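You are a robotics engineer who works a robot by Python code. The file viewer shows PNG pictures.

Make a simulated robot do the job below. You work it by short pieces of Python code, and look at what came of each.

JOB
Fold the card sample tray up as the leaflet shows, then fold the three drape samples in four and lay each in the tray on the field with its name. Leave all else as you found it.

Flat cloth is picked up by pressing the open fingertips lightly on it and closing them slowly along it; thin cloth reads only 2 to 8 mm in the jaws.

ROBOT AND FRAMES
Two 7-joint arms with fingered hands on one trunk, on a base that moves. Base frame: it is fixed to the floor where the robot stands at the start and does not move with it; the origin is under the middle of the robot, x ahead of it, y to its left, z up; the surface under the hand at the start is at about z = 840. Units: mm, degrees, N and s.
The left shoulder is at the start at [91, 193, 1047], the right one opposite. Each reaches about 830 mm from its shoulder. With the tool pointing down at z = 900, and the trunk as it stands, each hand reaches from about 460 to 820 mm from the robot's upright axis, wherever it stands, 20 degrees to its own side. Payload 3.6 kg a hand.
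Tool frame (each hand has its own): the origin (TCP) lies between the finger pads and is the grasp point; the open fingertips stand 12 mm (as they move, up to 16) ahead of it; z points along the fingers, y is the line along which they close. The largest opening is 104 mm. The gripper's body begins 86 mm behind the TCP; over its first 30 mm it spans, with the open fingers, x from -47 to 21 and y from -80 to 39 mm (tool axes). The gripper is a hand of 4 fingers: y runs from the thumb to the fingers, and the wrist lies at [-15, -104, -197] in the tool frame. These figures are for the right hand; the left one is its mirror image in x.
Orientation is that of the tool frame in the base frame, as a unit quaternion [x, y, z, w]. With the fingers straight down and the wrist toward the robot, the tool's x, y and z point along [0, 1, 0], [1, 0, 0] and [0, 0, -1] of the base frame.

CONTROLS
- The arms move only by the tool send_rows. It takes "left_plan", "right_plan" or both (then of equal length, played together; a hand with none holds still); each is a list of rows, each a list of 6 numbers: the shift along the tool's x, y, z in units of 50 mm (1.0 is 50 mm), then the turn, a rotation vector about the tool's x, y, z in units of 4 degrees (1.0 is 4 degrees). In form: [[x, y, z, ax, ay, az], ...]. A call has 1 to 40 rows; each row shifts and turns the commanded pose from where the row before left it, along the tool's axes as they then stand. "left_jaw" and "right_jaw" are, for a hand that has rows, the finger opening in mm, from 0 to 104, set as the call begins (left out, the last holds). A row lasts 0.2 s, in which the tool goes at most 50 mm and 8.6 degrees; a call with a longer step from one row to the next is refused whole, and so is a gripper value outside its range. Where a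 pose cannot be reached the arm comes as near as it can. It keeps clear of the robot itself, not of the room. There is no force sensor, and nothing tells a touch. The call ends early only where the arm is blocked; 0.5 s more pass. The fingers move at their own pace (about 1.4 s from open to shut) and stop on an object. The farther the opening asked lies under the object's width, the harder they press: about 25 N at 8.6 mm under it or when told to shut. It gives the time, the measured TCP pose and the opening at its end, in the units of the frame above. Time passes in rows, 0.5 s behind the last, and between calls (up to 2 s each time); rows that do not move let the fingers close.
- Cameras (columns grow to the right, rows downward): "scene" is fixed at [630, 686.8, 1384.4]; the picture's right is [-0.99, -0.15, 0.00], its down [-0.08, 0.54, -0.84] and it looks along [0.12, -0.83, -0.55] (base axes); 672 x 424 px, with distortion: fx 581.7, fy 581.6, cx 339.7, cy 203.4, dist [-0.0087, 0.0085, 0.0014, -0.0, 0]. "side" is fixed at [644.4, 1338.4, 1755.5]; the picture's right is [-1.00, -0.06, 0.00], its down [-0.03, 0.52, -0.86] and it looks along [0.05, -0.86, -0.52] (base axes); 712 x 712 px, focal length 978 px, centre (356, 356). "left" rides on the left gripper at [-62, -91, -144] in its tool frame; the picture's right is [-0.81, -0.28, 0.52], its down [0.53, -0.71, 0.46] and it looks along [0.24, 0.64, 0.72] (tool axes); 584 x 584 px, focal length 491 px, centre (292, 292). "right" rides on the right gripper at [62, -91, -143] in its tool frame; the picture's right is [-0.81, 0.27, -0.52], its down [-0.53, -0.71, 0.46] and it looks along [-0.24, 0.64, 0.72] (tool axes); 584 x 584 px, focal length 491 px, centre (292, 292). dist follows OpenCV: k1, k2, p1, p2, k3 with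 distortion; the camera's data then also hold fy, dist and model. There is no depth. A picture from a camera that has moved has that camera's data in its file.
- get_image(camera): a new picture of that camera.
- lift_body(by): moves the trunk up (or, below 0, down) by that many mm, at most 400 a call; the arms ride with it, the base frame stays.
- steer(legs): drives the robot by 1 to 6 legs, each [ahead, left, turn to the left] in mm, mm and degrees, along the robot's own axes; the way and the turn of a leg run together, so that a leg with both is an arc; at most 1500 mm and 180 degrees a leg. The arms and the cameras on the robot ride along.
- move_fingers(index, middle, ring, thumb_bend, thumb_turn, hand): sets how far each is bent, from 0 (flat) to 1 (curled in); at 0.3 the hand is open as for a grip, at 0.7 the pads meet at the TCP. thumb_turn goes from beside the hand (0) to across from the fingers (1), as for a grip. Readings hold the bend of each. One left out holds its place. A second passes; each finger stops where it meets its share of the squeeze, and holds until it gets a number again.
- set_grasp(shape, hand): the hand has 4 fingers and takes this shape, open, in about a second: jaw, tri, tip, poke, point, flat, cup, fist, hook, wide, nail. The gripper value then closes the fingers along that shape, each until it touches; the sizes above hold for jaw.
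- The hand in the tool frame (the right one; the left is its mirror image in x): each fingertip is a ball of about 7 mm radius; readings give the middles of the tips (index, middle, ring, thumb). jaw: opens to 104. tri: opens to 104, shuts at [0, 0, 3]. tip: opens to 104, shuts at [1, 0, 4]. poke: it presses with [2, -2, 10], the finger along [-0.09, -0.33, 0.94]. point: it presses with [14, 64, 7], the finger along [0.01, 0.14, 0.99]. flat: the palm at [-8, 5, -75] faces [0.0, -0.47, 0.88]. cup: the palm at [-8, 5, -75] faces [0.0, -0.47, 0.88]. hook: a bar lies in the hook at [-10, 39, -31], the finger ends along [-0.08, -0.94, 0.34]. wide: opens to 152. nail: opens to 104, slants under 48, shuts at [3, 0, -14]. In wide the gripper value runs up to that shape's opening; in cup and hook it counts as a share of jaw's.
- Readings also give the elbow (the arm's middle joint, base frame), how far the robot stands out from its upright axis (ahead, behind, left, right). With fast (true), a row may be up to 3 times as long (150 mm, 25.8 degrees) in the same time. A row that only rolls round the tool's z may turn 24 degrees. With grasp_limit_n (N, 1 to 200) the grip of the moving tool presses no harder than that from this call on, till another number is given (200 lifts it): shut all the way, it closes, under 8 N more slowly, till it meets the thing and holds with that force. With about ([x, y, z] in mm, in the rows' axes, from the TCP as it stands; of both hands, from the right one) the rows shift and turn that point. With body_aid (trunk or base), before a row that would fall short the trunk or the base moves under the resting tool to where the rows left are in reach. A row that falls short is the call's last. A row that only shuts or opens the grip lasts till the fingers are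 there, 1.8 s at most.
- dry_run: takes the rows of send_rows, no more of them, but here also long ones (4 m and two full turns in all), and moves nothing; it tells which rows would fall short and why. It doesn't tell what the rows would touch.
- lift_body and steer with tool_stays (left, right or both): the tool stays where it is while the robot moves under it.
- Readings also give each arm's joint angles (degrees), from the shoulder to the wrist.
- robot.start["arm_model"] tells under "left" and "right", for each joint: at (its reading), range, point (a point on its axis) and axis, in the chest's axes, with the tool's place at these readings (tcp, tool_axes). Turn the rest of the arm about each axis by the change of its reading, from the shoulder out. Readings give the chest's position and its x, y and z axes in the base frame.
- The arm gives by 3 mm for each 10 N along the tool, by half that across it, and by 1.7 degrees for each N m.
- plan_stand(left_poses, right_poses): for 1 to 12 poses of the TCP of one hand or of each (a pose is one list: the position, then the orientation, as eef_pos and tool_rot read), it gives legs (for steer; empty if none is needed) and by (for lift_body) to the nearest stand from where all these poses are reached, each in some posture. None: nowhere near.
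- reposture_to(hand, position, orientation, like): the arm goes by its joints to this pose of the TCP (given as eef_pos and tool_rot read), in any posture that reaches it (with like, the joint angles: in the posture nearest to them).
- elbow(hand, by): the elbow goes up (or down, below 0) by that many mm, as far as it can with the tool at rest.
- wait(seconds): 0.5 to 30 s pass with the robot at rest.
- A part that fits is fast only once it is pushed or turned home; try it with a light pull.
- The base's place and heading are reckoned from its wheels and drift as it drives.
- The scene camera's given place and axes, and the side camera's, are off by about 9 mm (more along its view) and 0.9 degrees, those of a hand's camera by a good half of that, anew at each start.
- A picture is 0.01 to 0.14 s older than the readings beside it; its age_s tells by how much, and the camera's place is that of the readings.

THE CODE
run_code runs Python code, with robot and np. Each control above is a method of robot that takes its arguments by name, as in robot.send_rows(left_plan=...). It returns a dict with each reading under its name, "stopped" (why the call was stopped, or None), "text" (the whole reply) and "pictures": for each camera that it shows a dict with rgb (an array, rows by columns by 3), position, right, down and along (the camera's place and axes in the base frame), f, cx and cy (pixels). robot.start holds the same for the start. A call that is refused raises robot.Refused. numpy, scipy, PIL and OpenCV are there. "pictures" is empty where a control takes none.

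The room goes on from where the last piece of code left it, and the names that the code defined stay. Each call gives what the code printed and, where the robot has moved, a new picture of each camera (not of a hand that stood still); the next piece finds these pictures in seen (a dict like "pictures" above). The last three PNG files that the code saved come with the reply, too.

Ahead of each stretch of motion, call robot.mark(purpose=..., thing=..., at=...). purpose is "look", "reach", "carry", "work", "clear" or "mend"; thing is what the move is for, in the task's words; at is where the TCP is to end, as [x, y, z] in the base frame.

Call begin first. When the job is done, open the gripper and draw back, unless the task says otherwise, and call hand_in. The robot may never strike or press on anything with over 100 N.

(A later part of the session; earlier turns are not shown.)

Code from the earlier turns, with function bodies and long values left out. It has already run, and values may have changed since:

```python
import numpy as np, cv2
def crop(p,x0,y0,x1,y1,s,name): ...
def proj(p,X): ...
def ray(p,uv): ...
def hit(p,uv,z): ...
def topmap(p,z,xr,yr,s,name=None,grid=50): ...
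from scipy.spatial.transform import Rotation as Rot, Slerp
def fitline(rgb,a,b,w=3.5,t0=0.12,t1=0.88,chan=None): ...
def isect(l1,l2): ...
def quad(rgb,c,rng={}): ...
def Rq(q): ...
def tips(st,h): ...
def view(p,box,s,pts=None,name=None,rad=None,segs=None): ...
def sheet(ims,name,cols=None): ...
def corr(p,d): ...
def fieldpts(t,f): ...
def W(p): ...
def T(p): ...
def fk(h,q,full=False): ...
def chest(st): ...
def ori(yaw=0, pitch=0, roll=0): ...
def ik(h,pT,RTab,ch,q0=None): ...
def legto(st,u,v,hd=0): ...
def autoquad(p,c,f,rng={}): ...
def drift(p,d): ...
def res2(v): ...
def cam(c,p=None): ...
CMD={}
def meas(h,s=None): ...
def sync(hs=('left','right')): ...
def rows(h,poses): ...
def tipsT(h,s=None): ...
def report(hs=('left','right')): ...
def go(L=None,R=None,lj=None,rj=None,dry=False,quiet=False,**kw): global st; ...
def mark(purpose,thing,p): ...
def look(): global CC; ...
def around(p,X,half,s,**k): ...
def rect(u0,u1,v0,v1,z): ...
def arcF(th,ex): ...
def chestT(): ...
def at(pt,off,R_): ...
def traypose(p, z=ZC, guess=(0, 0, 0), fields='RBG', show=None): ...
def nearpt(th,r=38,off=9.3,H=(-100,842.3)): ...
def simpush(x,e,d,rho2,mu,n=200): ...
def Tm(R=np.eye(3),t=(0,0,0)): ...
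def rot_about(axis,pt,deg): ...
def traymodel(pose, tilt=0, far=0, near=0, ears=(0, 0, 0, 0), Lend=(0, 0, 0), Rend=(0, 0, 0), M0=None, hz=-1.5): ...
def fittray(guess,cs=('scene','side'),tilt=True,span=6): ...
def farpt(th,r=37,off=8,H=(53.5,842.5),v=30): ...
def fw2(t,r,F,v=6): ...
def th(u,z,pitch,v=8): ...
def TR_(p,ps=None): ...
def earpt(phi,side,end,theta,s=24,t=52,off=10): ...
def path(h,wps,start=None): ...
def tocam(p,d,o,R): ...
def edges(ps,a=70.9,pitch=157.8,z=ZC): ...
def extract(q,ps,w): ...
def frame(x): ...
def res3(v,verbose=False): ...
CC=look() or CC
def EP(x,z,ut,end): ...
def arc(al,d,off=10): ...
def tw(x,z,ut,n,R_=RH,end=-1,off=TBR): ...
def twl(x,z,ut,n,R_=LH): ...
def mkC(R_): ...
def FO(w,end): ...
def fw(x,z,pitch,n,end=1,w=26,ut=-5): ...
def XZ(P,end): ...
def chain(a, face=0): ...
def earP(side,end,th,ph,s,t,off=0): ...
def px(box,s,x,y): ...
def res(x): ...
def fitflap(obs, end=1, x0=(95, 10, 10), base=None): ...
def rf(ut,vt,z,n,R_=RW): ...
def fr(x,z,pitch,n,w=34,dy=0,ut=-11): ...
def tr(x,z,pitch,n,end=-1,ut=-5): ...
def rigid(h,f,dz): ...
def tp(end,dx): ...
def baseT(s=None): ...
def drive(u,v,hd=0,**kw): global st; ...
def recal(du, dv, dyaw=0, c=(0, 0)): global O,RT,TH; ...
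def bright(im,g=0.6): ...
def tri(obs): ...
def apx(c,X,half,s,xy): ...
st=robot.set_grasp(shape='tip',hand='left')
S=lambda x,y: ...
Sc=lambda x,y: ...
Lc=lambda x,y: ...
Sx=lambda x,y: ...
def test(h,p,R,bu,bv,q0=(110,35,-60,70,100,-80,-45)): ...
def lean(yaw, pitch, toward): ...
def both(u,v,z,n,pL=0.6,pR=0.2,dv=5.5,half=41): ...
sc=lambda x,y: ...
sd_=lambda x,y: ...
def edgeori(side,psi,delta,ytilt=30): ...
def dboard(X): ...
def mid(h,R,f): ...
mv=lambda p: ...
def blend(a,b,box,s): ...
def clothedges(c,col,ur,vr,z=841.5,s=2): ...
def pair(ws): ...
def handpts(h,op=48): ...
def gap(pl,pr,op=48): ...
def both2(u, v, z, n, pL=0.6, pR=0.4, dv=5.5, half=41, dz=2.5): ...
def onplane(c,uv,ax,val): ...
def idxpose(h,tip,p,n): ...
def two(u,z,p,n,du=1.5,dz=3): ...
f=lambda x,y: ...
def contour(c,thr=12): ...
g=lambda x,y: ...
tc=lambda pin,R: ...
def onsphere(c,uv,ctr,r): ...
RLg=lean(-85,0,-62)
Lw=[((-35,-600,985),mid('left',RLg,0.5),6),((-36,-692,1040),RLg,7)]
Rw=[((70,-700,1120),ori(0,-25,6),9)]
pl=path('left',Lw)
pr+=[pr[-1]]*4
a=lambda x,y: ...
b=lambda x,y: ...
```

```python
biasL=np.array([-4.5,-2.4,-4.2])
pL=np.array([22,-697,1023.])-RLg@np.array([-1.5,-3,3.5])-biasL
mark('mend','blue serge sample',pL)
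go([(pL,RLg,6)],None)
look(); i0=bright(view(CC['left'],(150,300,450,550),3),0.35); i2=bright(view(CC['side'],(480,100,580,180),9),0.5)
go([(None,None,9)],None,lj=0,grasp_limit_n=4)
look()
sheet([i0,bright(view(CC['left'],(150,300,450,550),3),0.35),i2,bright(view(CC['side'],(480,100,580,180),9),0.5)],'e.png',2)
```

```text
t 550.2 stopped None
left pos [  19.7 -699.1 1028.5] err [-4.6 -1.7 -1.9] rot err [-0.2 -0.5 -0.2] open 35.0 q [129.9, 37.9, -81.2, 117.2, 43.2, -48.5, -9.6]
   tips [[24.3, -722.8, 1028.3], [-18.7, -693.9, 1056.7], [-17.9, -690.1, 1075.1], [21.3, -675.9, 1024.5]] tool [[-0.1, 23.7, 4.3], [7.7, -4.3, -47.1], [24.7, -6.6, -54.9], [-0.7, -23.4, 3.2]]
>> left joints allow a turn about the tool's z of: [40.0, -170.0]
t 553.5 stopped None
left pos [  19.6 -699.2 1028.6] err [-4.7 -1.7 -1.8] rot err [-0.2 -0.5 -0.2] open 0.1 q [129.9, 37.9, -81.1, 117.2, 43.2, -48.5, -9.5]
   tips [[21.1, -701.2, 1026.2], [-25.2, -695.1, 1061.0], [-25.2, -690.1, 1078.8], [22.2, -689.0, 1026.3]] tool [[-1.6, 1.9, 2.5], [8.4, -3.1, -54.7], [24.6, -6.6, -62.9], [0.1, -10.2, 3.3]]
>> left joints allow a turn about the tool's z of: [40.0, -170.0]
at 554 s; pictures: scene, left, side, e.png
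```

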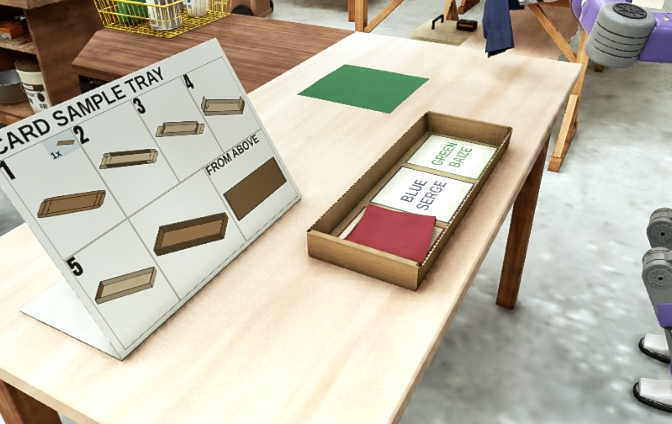

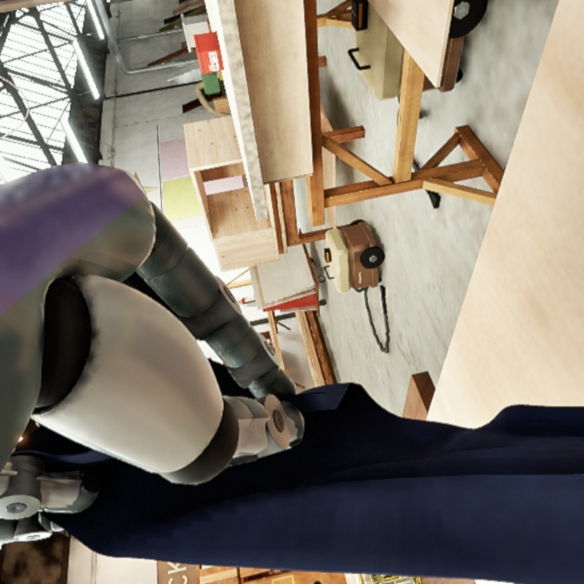

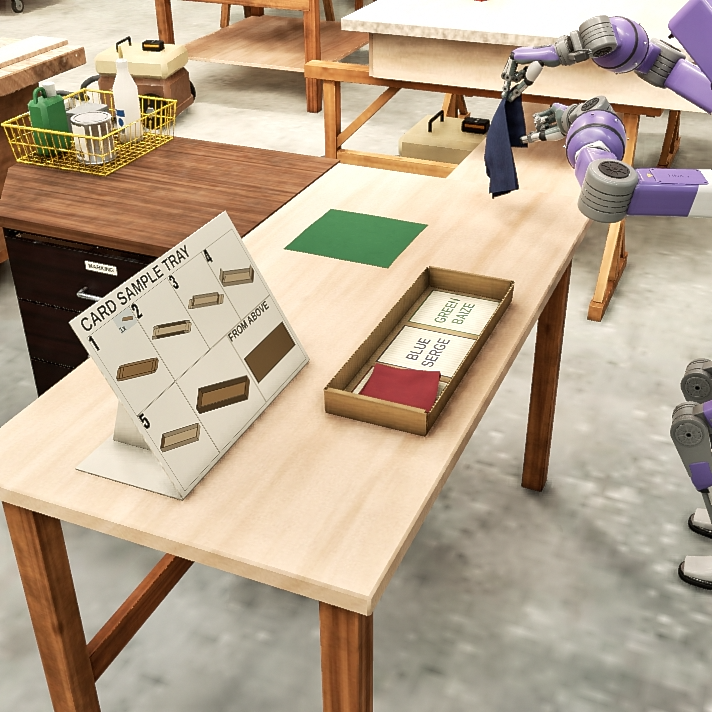

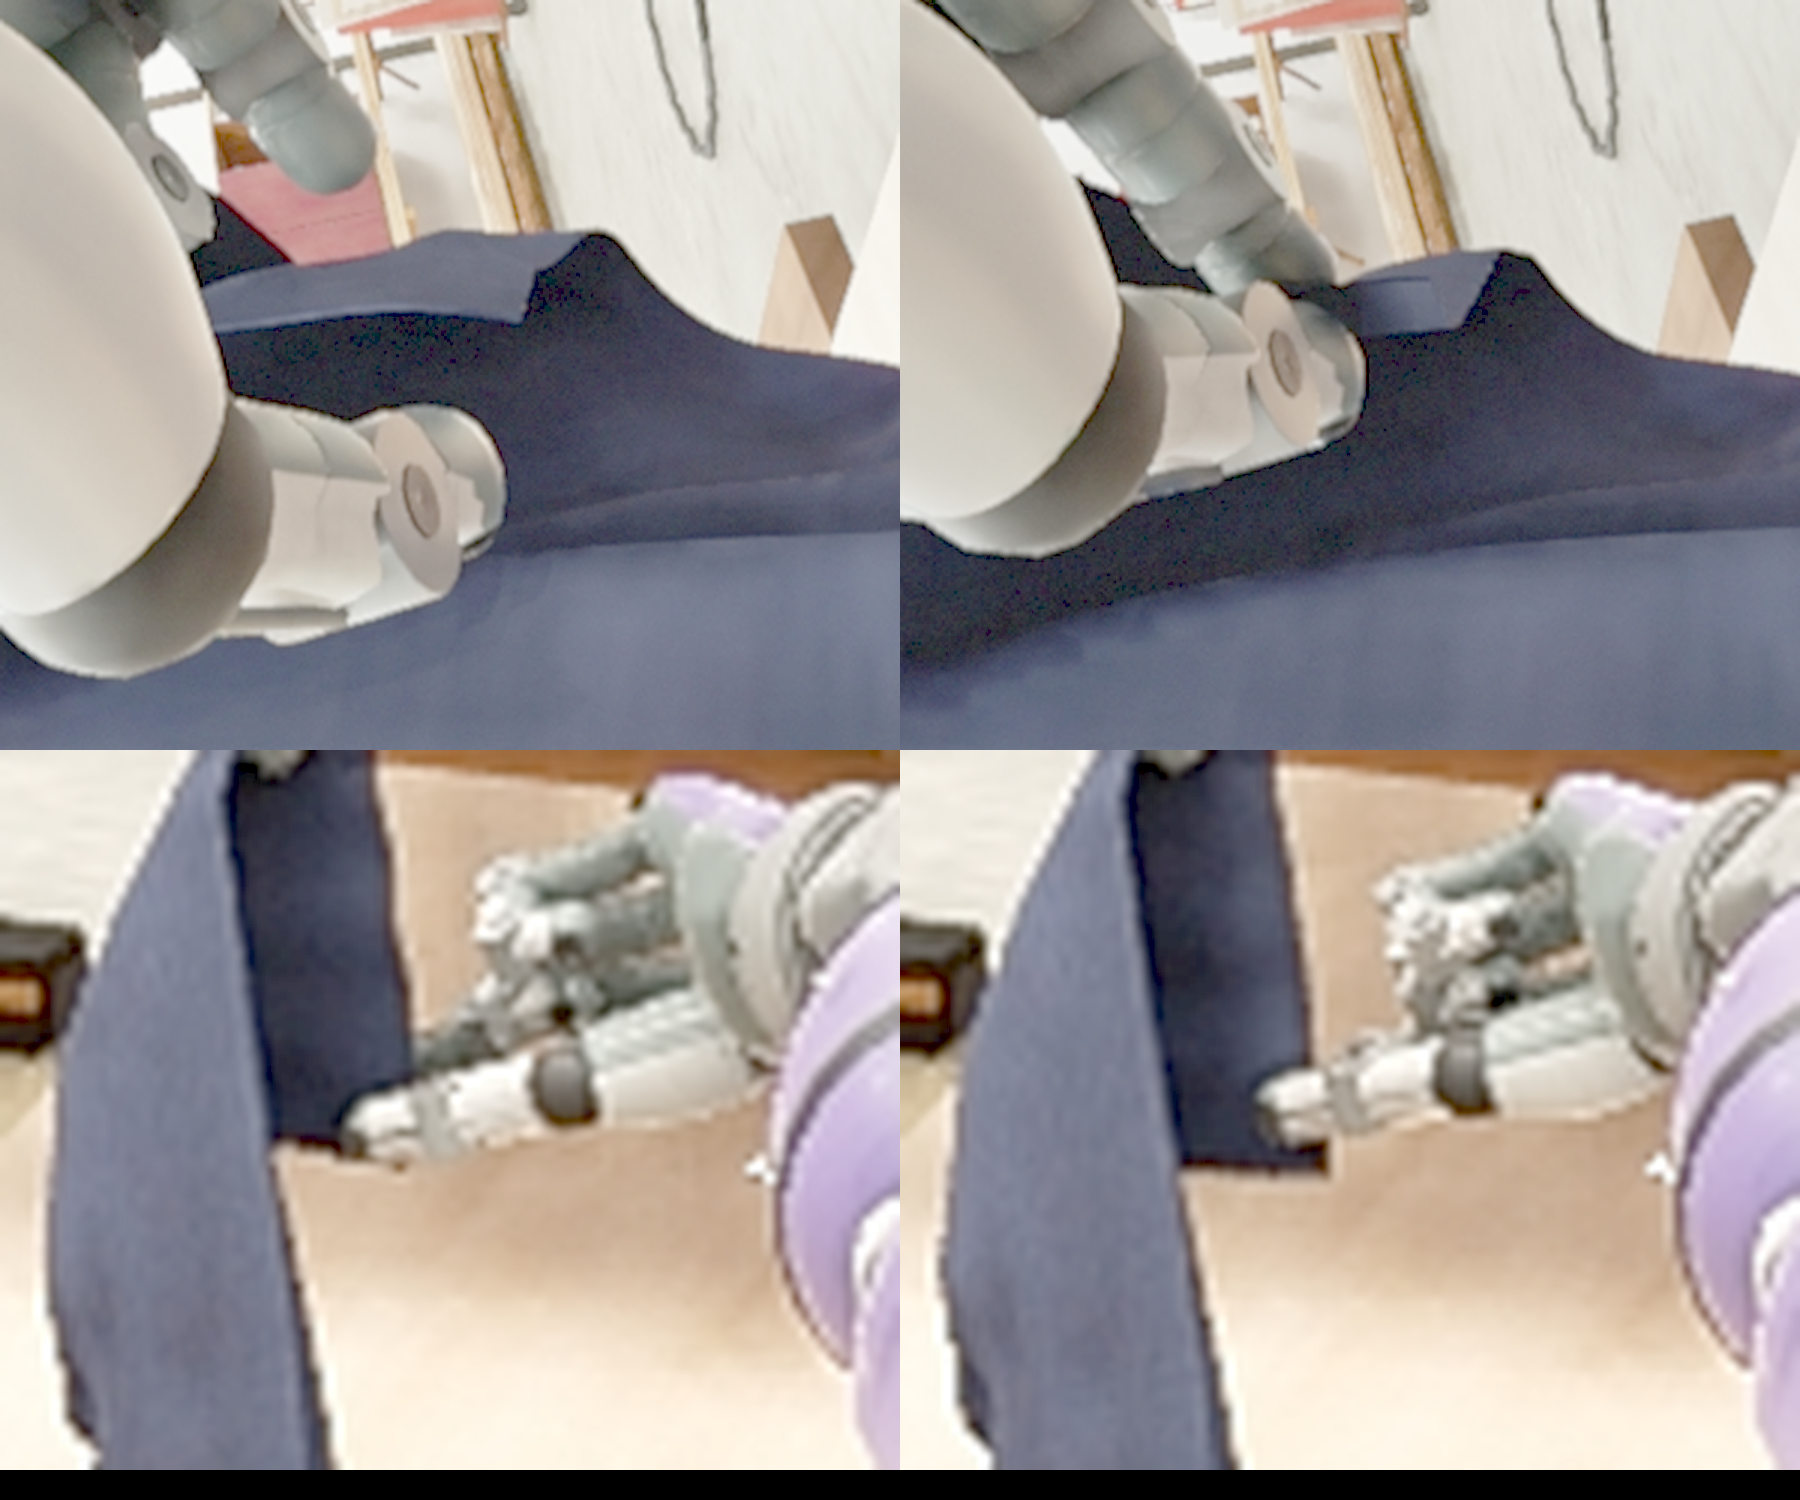

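```python
RLh=ori(0,-32,-20); RRo=edgeori('right',28,25,10)
print(np.degrees(Rot.from_matrix(RLh@CMD['left'][1].T).magnitude()),np.degrees(Rot.from_matrix(RRo@CMD['right'][1].T).magnitude()))
L1=[((22,-668,1062),mid('left',RLh,0.15),5)]; R1=[((72,-745,1078),mid('right',RRo,0.3),5)]
print([int(gap(a_,b_,5)) for a_,b_ in zip(path('left',L1),path('right',R1))])
L2=[((22,-660,1075),mid('left',RLh,0.25),3),((25,-625,1175),RLh,9)]; R2=[((72,-752,1082),mid('right',RRo,0.35),3),((40,-805,1060),mid('right',RRo,0.7),4),((0,-790,975),RRo,5)]
print([int(gap(a_,b_,30)) for a_,b_ in zip(path('left',L1+L2),path('right',R1+R2))])
r=go(L1+L2,R1+R2,dry=True)
```

```text
95.71564627714352 68.62973529058544
[22, 10, 12, 28, 34]
[11, 0, 8, 21, 28, 32, 36, 42, 59, 88, 115, 137, 155, 170, 187, 205, 220]
left rows 17 max step [14.2  8. ]
right rows 17 max step [22.9  6. ]
every row is in reach
left fingertips at the last pose, as now bent (base frame): [[427.0, -780.0, 1172.0], [408.0, -741.0, 1212.0], [411.0, -722.0, 1212.0], [419.0, -774.0, 1165.0]]
right fingertips at the last pose, as now bent (base frame): [[357.0, -921.0, 975.0], [315.0, -960.0, 993.0], [302.0, -966.0, 981.0], [347.0, -913.0, 974.0]]
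at 554 s; pictures: scene, side
```

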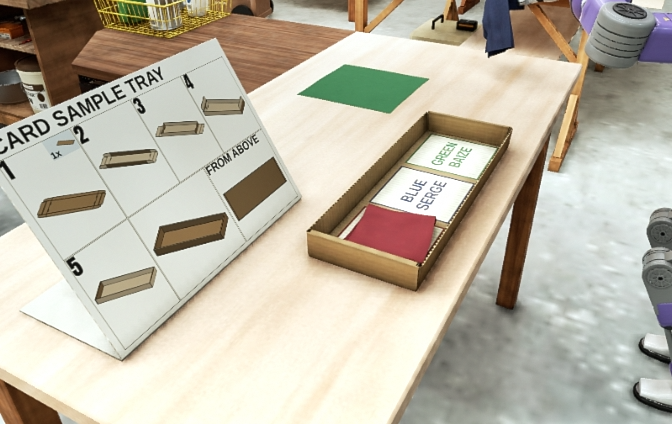

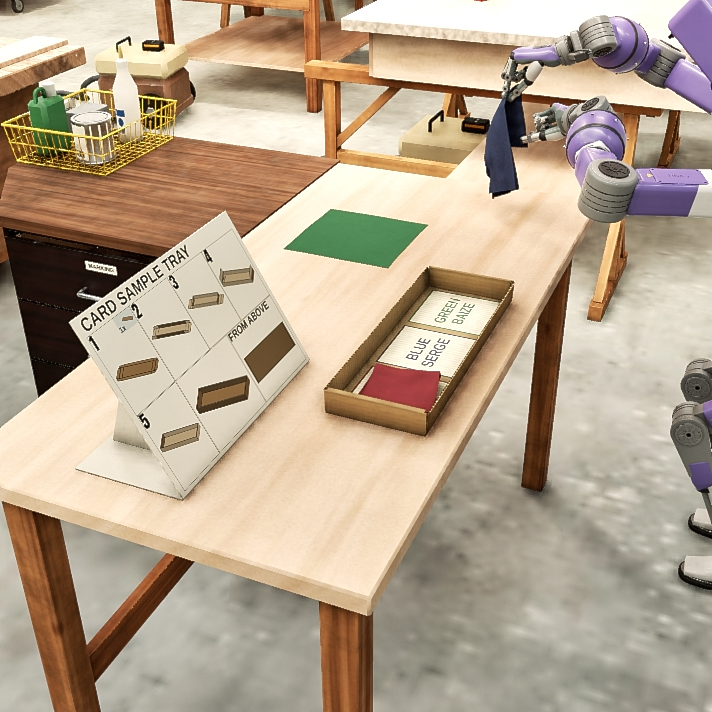

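```python
L1=[((21,-678,1038),mid('left',RLh,0.03),3),((21,-660,1058),mid('left',RLh,0.12),3)]
R1=[((73,-728,1112),mid('right',RRo,0.25),3),((74,-742,1092),mid('right',RRo,0.45),3)]
pl=path('left',L1); pr=path('right',R1)
print([int(gap(a_,b_,5)) for a_,b_ in zip(pl,pr)],[int(np.linalg.norm(a_[0]-b_[0])) for a_,b_ in zip(pl,pr)],np.linalg.norm(CMD['left'][0]-CMD['right'][0]))
L2=[((21,-658,1062),mid('left',RLh,0.16),3),((25,-625,1175),RLh,11)]; R2=[((74,-746,1094),mid('right',RRo,0.5),3),((45,-805,1075),mid('right',RRo,0.75),4),((0,-790,975),RRo,7)]
print([int(gap(a_,b_,30)) for a_,b_ in zip(path('left',L2,pl[-1]),path('right',R2,pr[-1]))])
r=go(pl+path('left',L2,pl[-1]),pr+path('right',R2,pr[-1]),dry=True)
```

```text
[31, 29, 31, 34, 41, 51] [99, 101, 103, 102, 101, 103] 100.64957313566455
[42, 43, 45, 53, 73, 97, 115, 127, 143, 161, 175, 191, 207, 220]
left rows 20 max step [13.9  7.3]
right rows 20 max step [22.6  5.7]
every row is in reach
left fingertips at the last pose, as now bent (base frame): [[427.0, -780.0, 1172.0], [408.0, -741.0, 1213.0], [411.0, -722.0, 1212.0], [419.0, -775.0, 1165.0]]
right fingertips at the last pose, as now bent (base frame): [[358.0, -921.0, 975.0], [315.0, -960.0, 992.0], [302.0, -966.0, 981.0], [347.0, -913.0, 974.0]]
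at 554 s; pictures: scene, side
```

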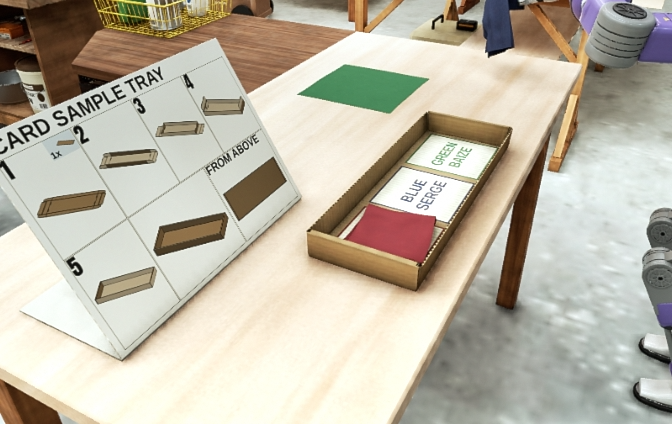

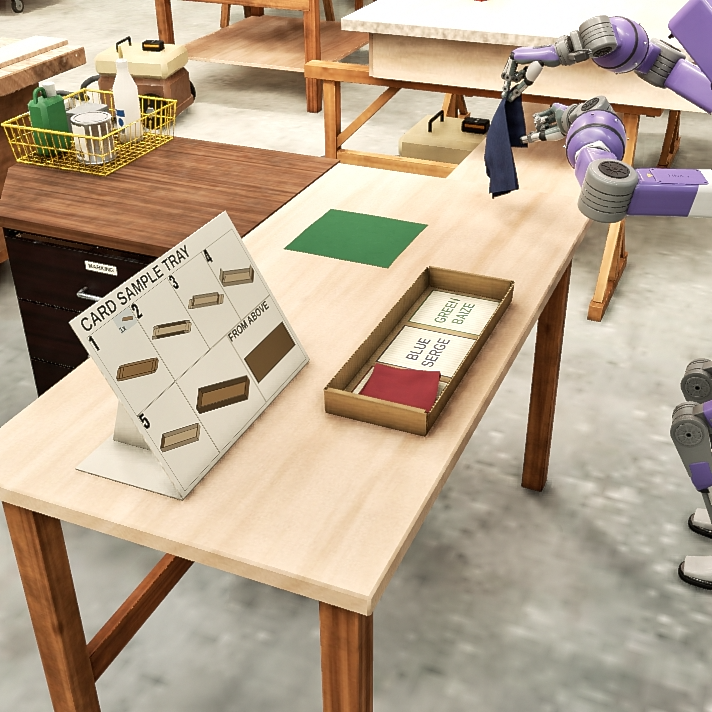

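```python
mark('mend','blue serge sample',(25,-625,1175))
go(L1,R1,quiet=True)
go(L2,R2,rj=34)
look()
sheet([bright(view(CC[c],(0,0,584,584),1.6),0.45) for c in('left','right')],'e.png')
sheet([bright(view(CC['scene'],(450,0,580,100),7),0.5),bright(view(CC['side'],(450,60,580,240),6),0.5)],'g.png')
```

```text
t 559.0 stopped None
left pos [  20.7 -626.9 1173.9] err [-4.3 -1.9 -1.1] rot err [-0.3 -0.5 -0.3] open 0.1 q [132.1, 36.8, -54.9, 108.7, 51.0, -79.4, 66.2]
   tips [[23.3, -629.3, 1173.4], [-7.8, -600.0, 1213.0], [-11.9, -581.9, 1212.9], [13.6, -629.0, 1166.3]] tool [[-1.6, 1.9, 2.5], [8.4, -3.1, -54.7], [24.6, -6.6, -62.9], [-1.1, -10.1, 3.2]]
right pos [-1.000e-01 -7.888e+02  9.747e+02] err [-0.1  1.2 -0.3] rot err [0.  0.1 0.7] open 32.5 q [103.0, 63.6, -60.8, 122.8, 54.0, -45.9, 118.7]
   tips [[22.9, -794.4, 968.3], [-17.4, -831.1, 987.5], [-29.7, -843.3, 976.9], [-22.4, -776.3, 978.1]] tool [[-0.5, 24.2, 4.2], [-7.9, -2.0, -46.8], [-25.2, -6.7, -56.4], [0.2, -25.6, 3.1]]
>> left joints allow a turn about the tool's z of: [150.0, -150.0]
>> right joints allow a turn about the tool's z of: [140.0, -360.0]
at 562 s; pictures: scene, right, left, side, e.png, g.png
```

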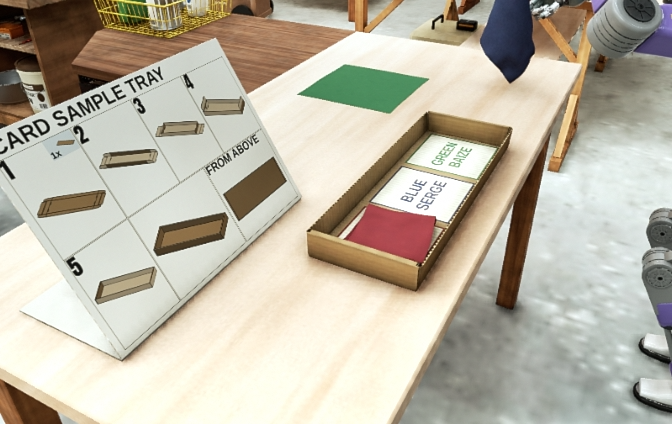

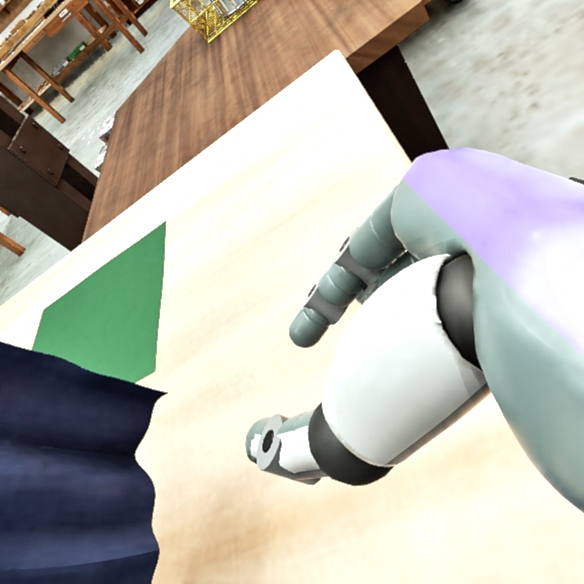

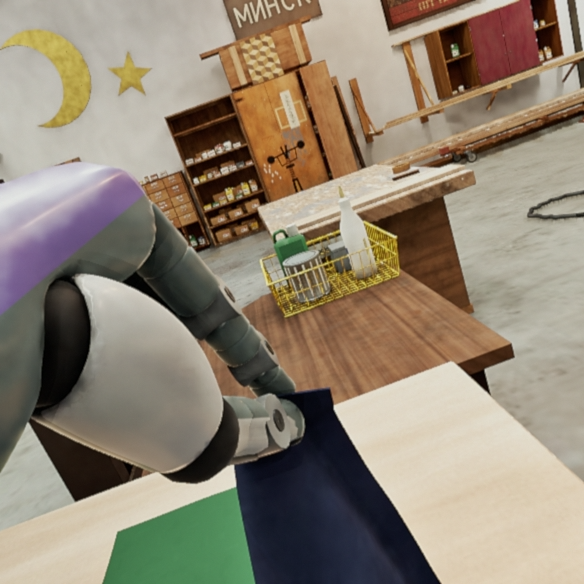

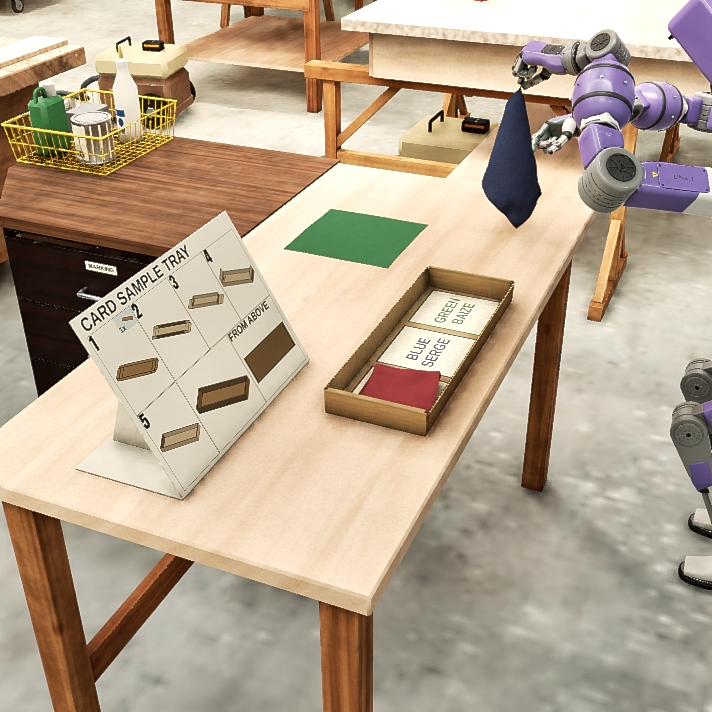

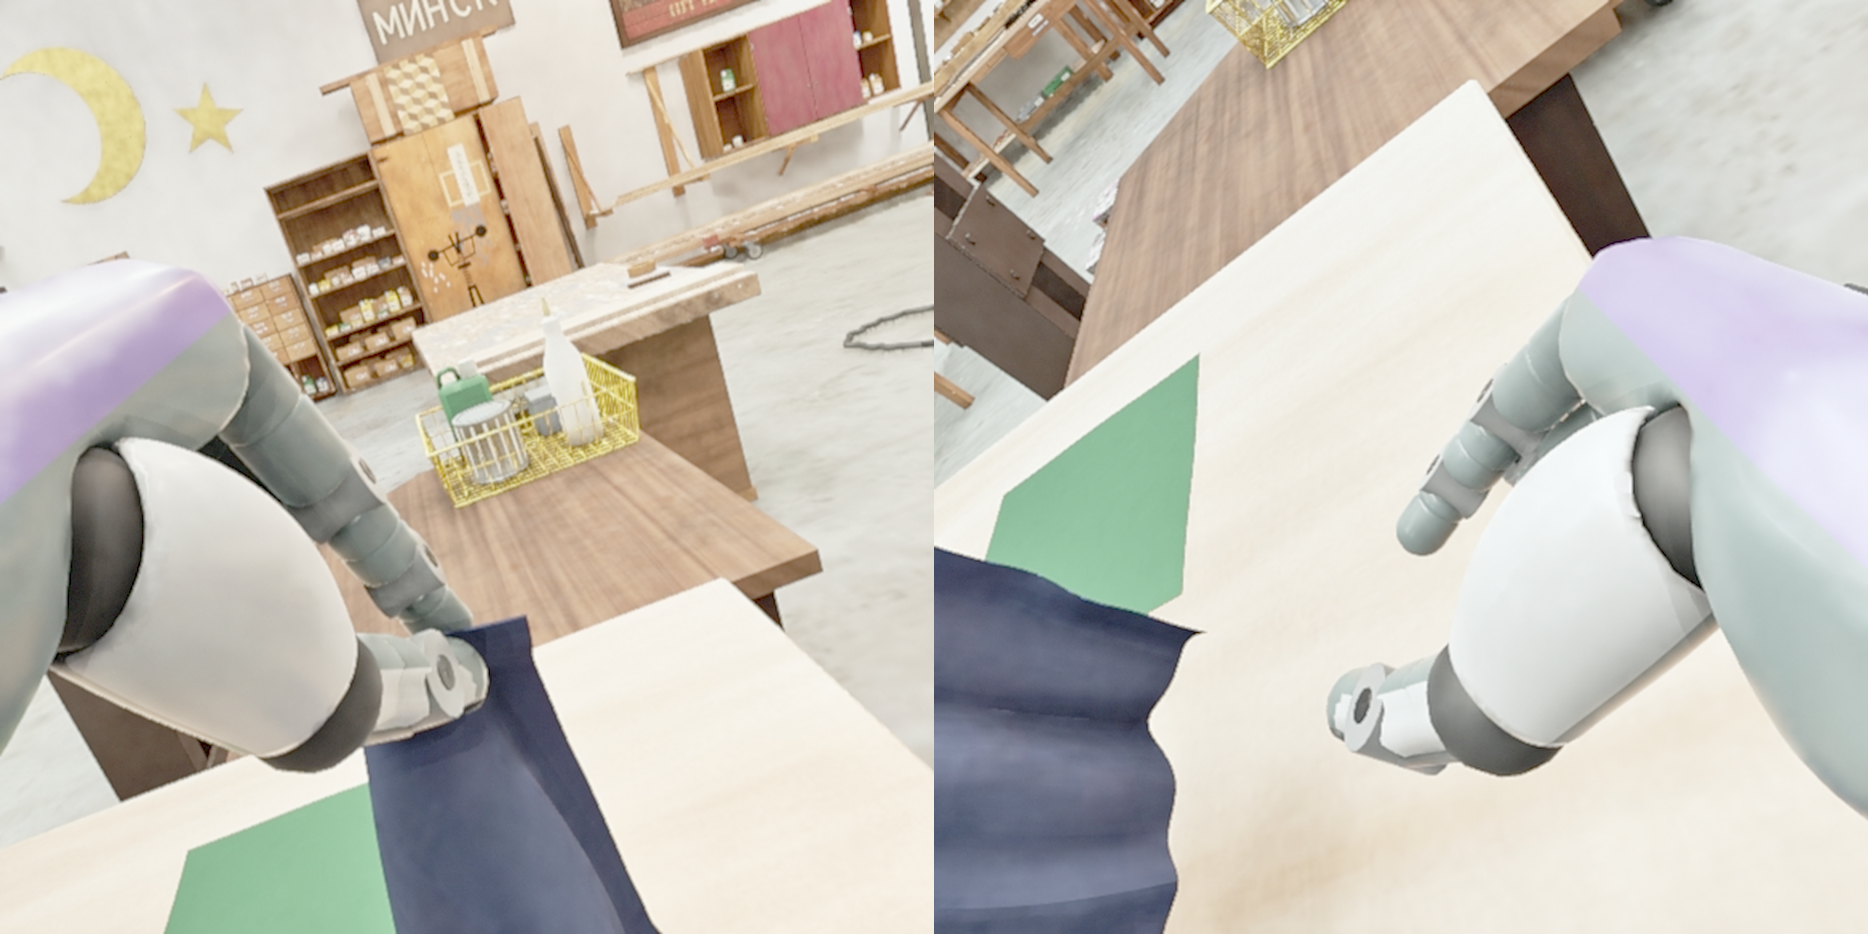

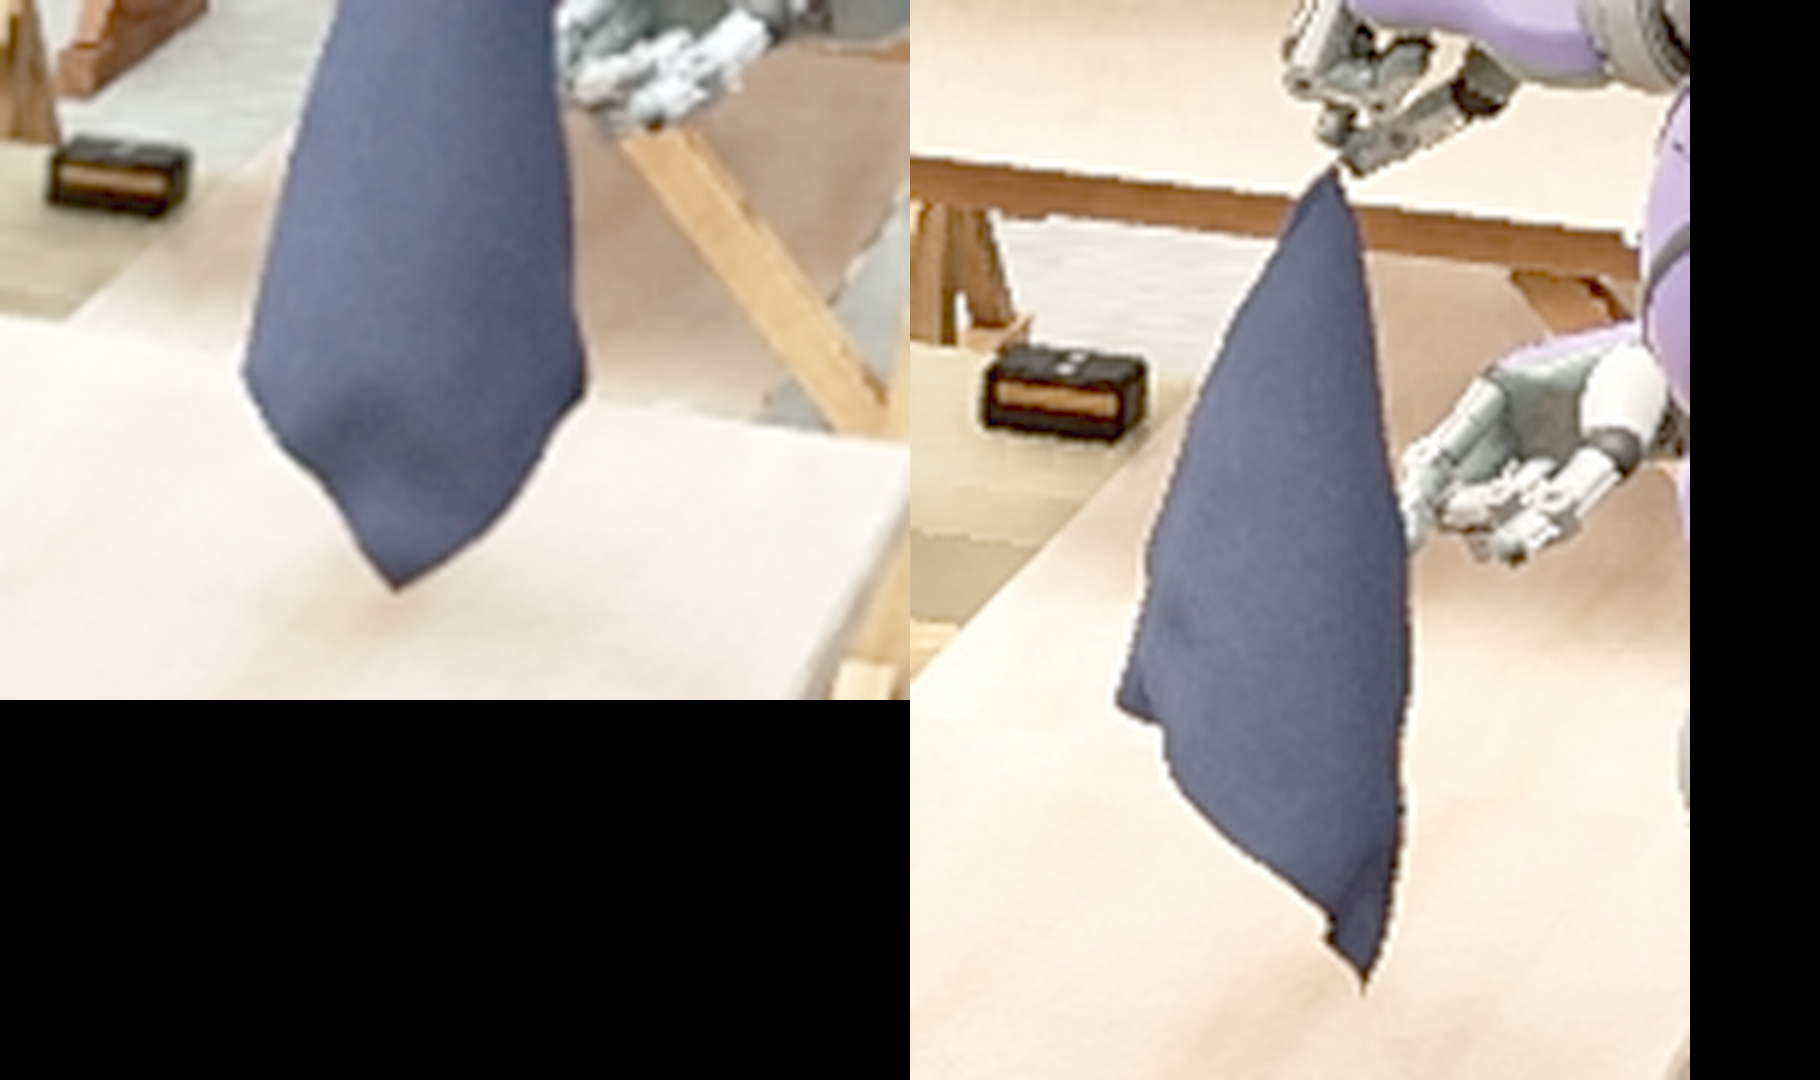

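```python
look(); A0=dict(CC); look()
print([float(np.abs(A0[c]['rgb'].astype(int)-CC[c]['rgb']).mean()) for c in CC])
sheet([bright(view(CC[c],(0,0,584,584),1.6),0.45) for c in('left','right')],'e.png')
sheet([bright(view(CC['scene'],(450,0,580,100),7),0.5),bright(view(CC['side'],(450,60,580,240),6),0.5)],'g.png')
```

```text
[0.8275260182689428, 0.8066781866767664, 1.7185682116719836, 3.5325342465753424]
at 563 s; pictures: e.png, g.png
```

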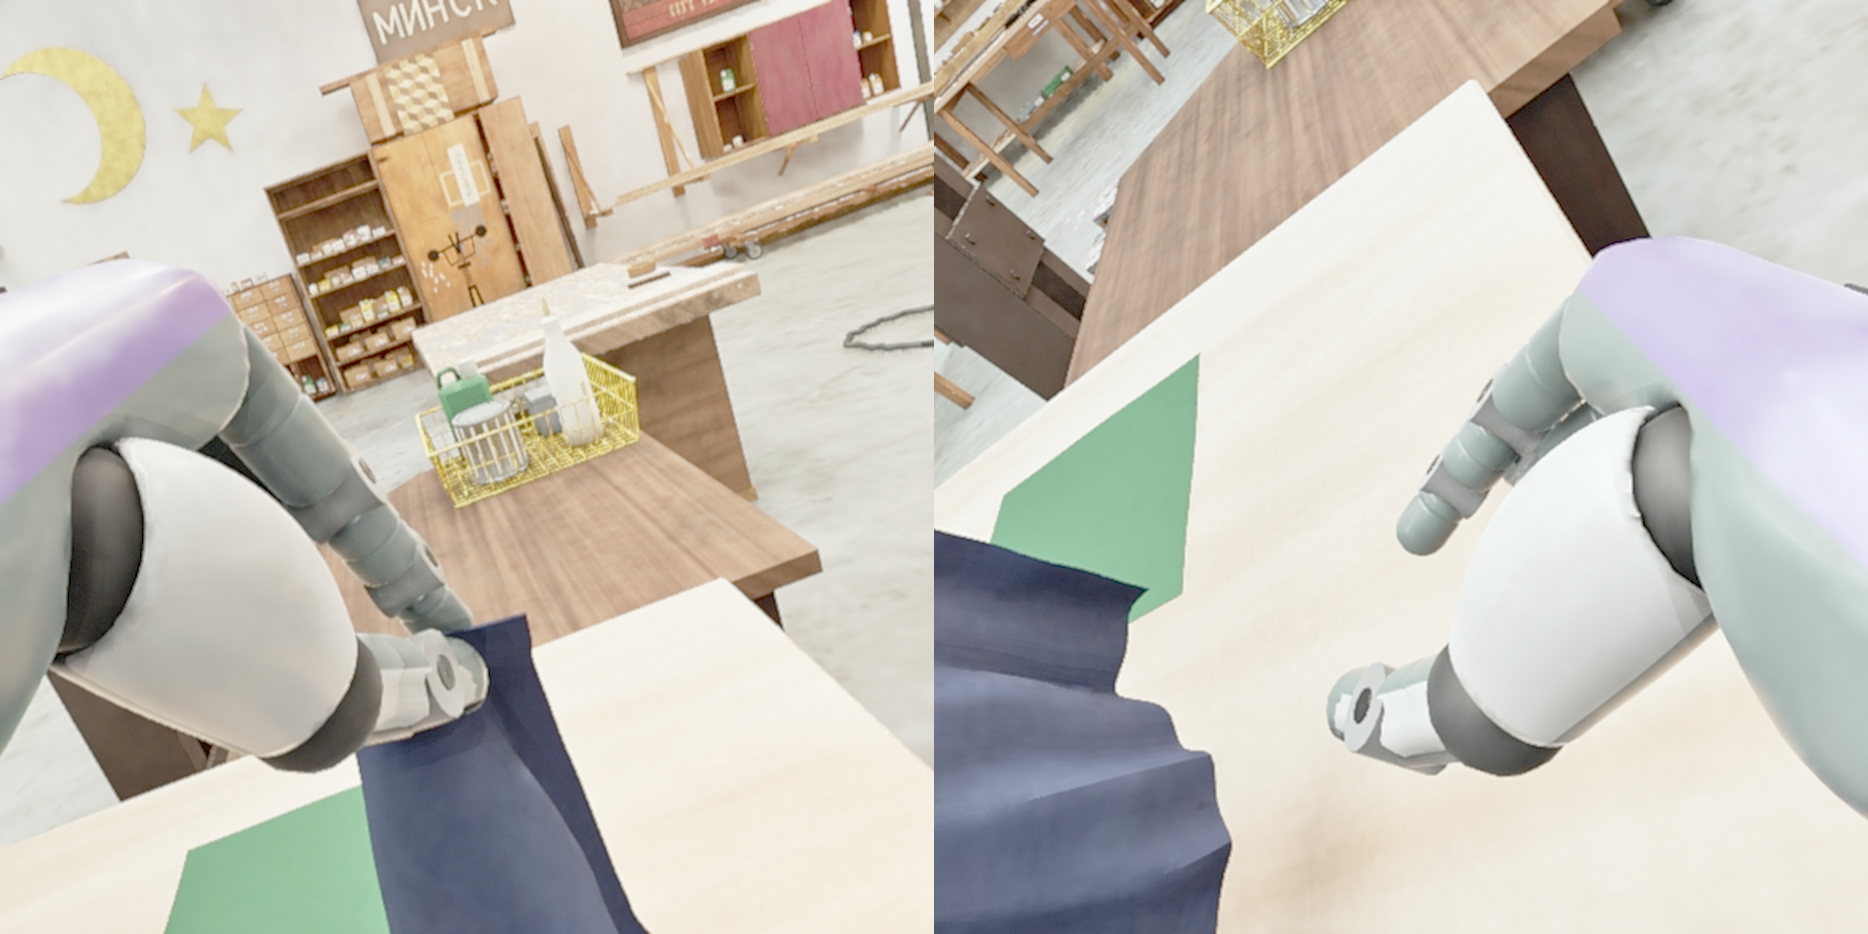

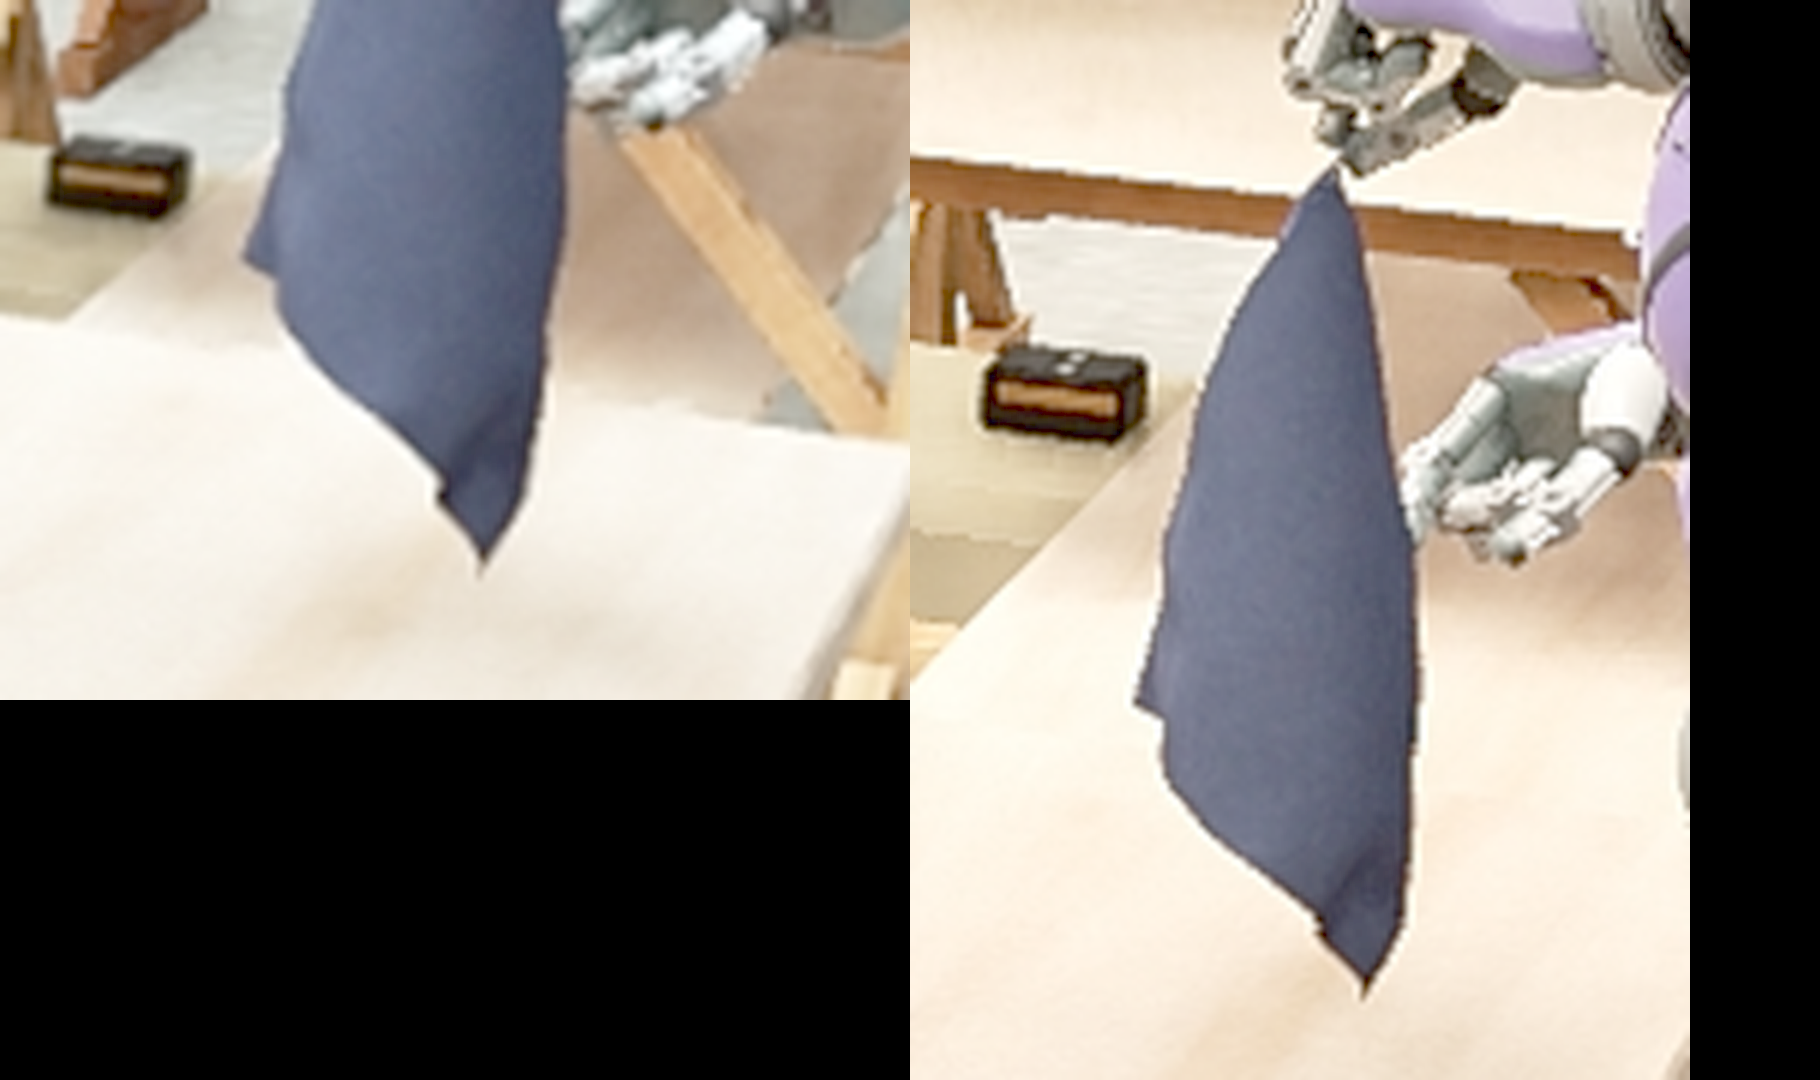

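```python
st=robot.wait(seconds=2)
look()
sheet([bright(view(CC['right'],(0,300,284,584),3),0.4),bright(view(CC['side'],(470,140,540,210),12),0.5)],'e.png')
bright(view(CC['scene'],(465,0,535,70),10),0.5).save('g.png')
```

```text
at 565 s; pictures: scene, side, e.png, g.png
```

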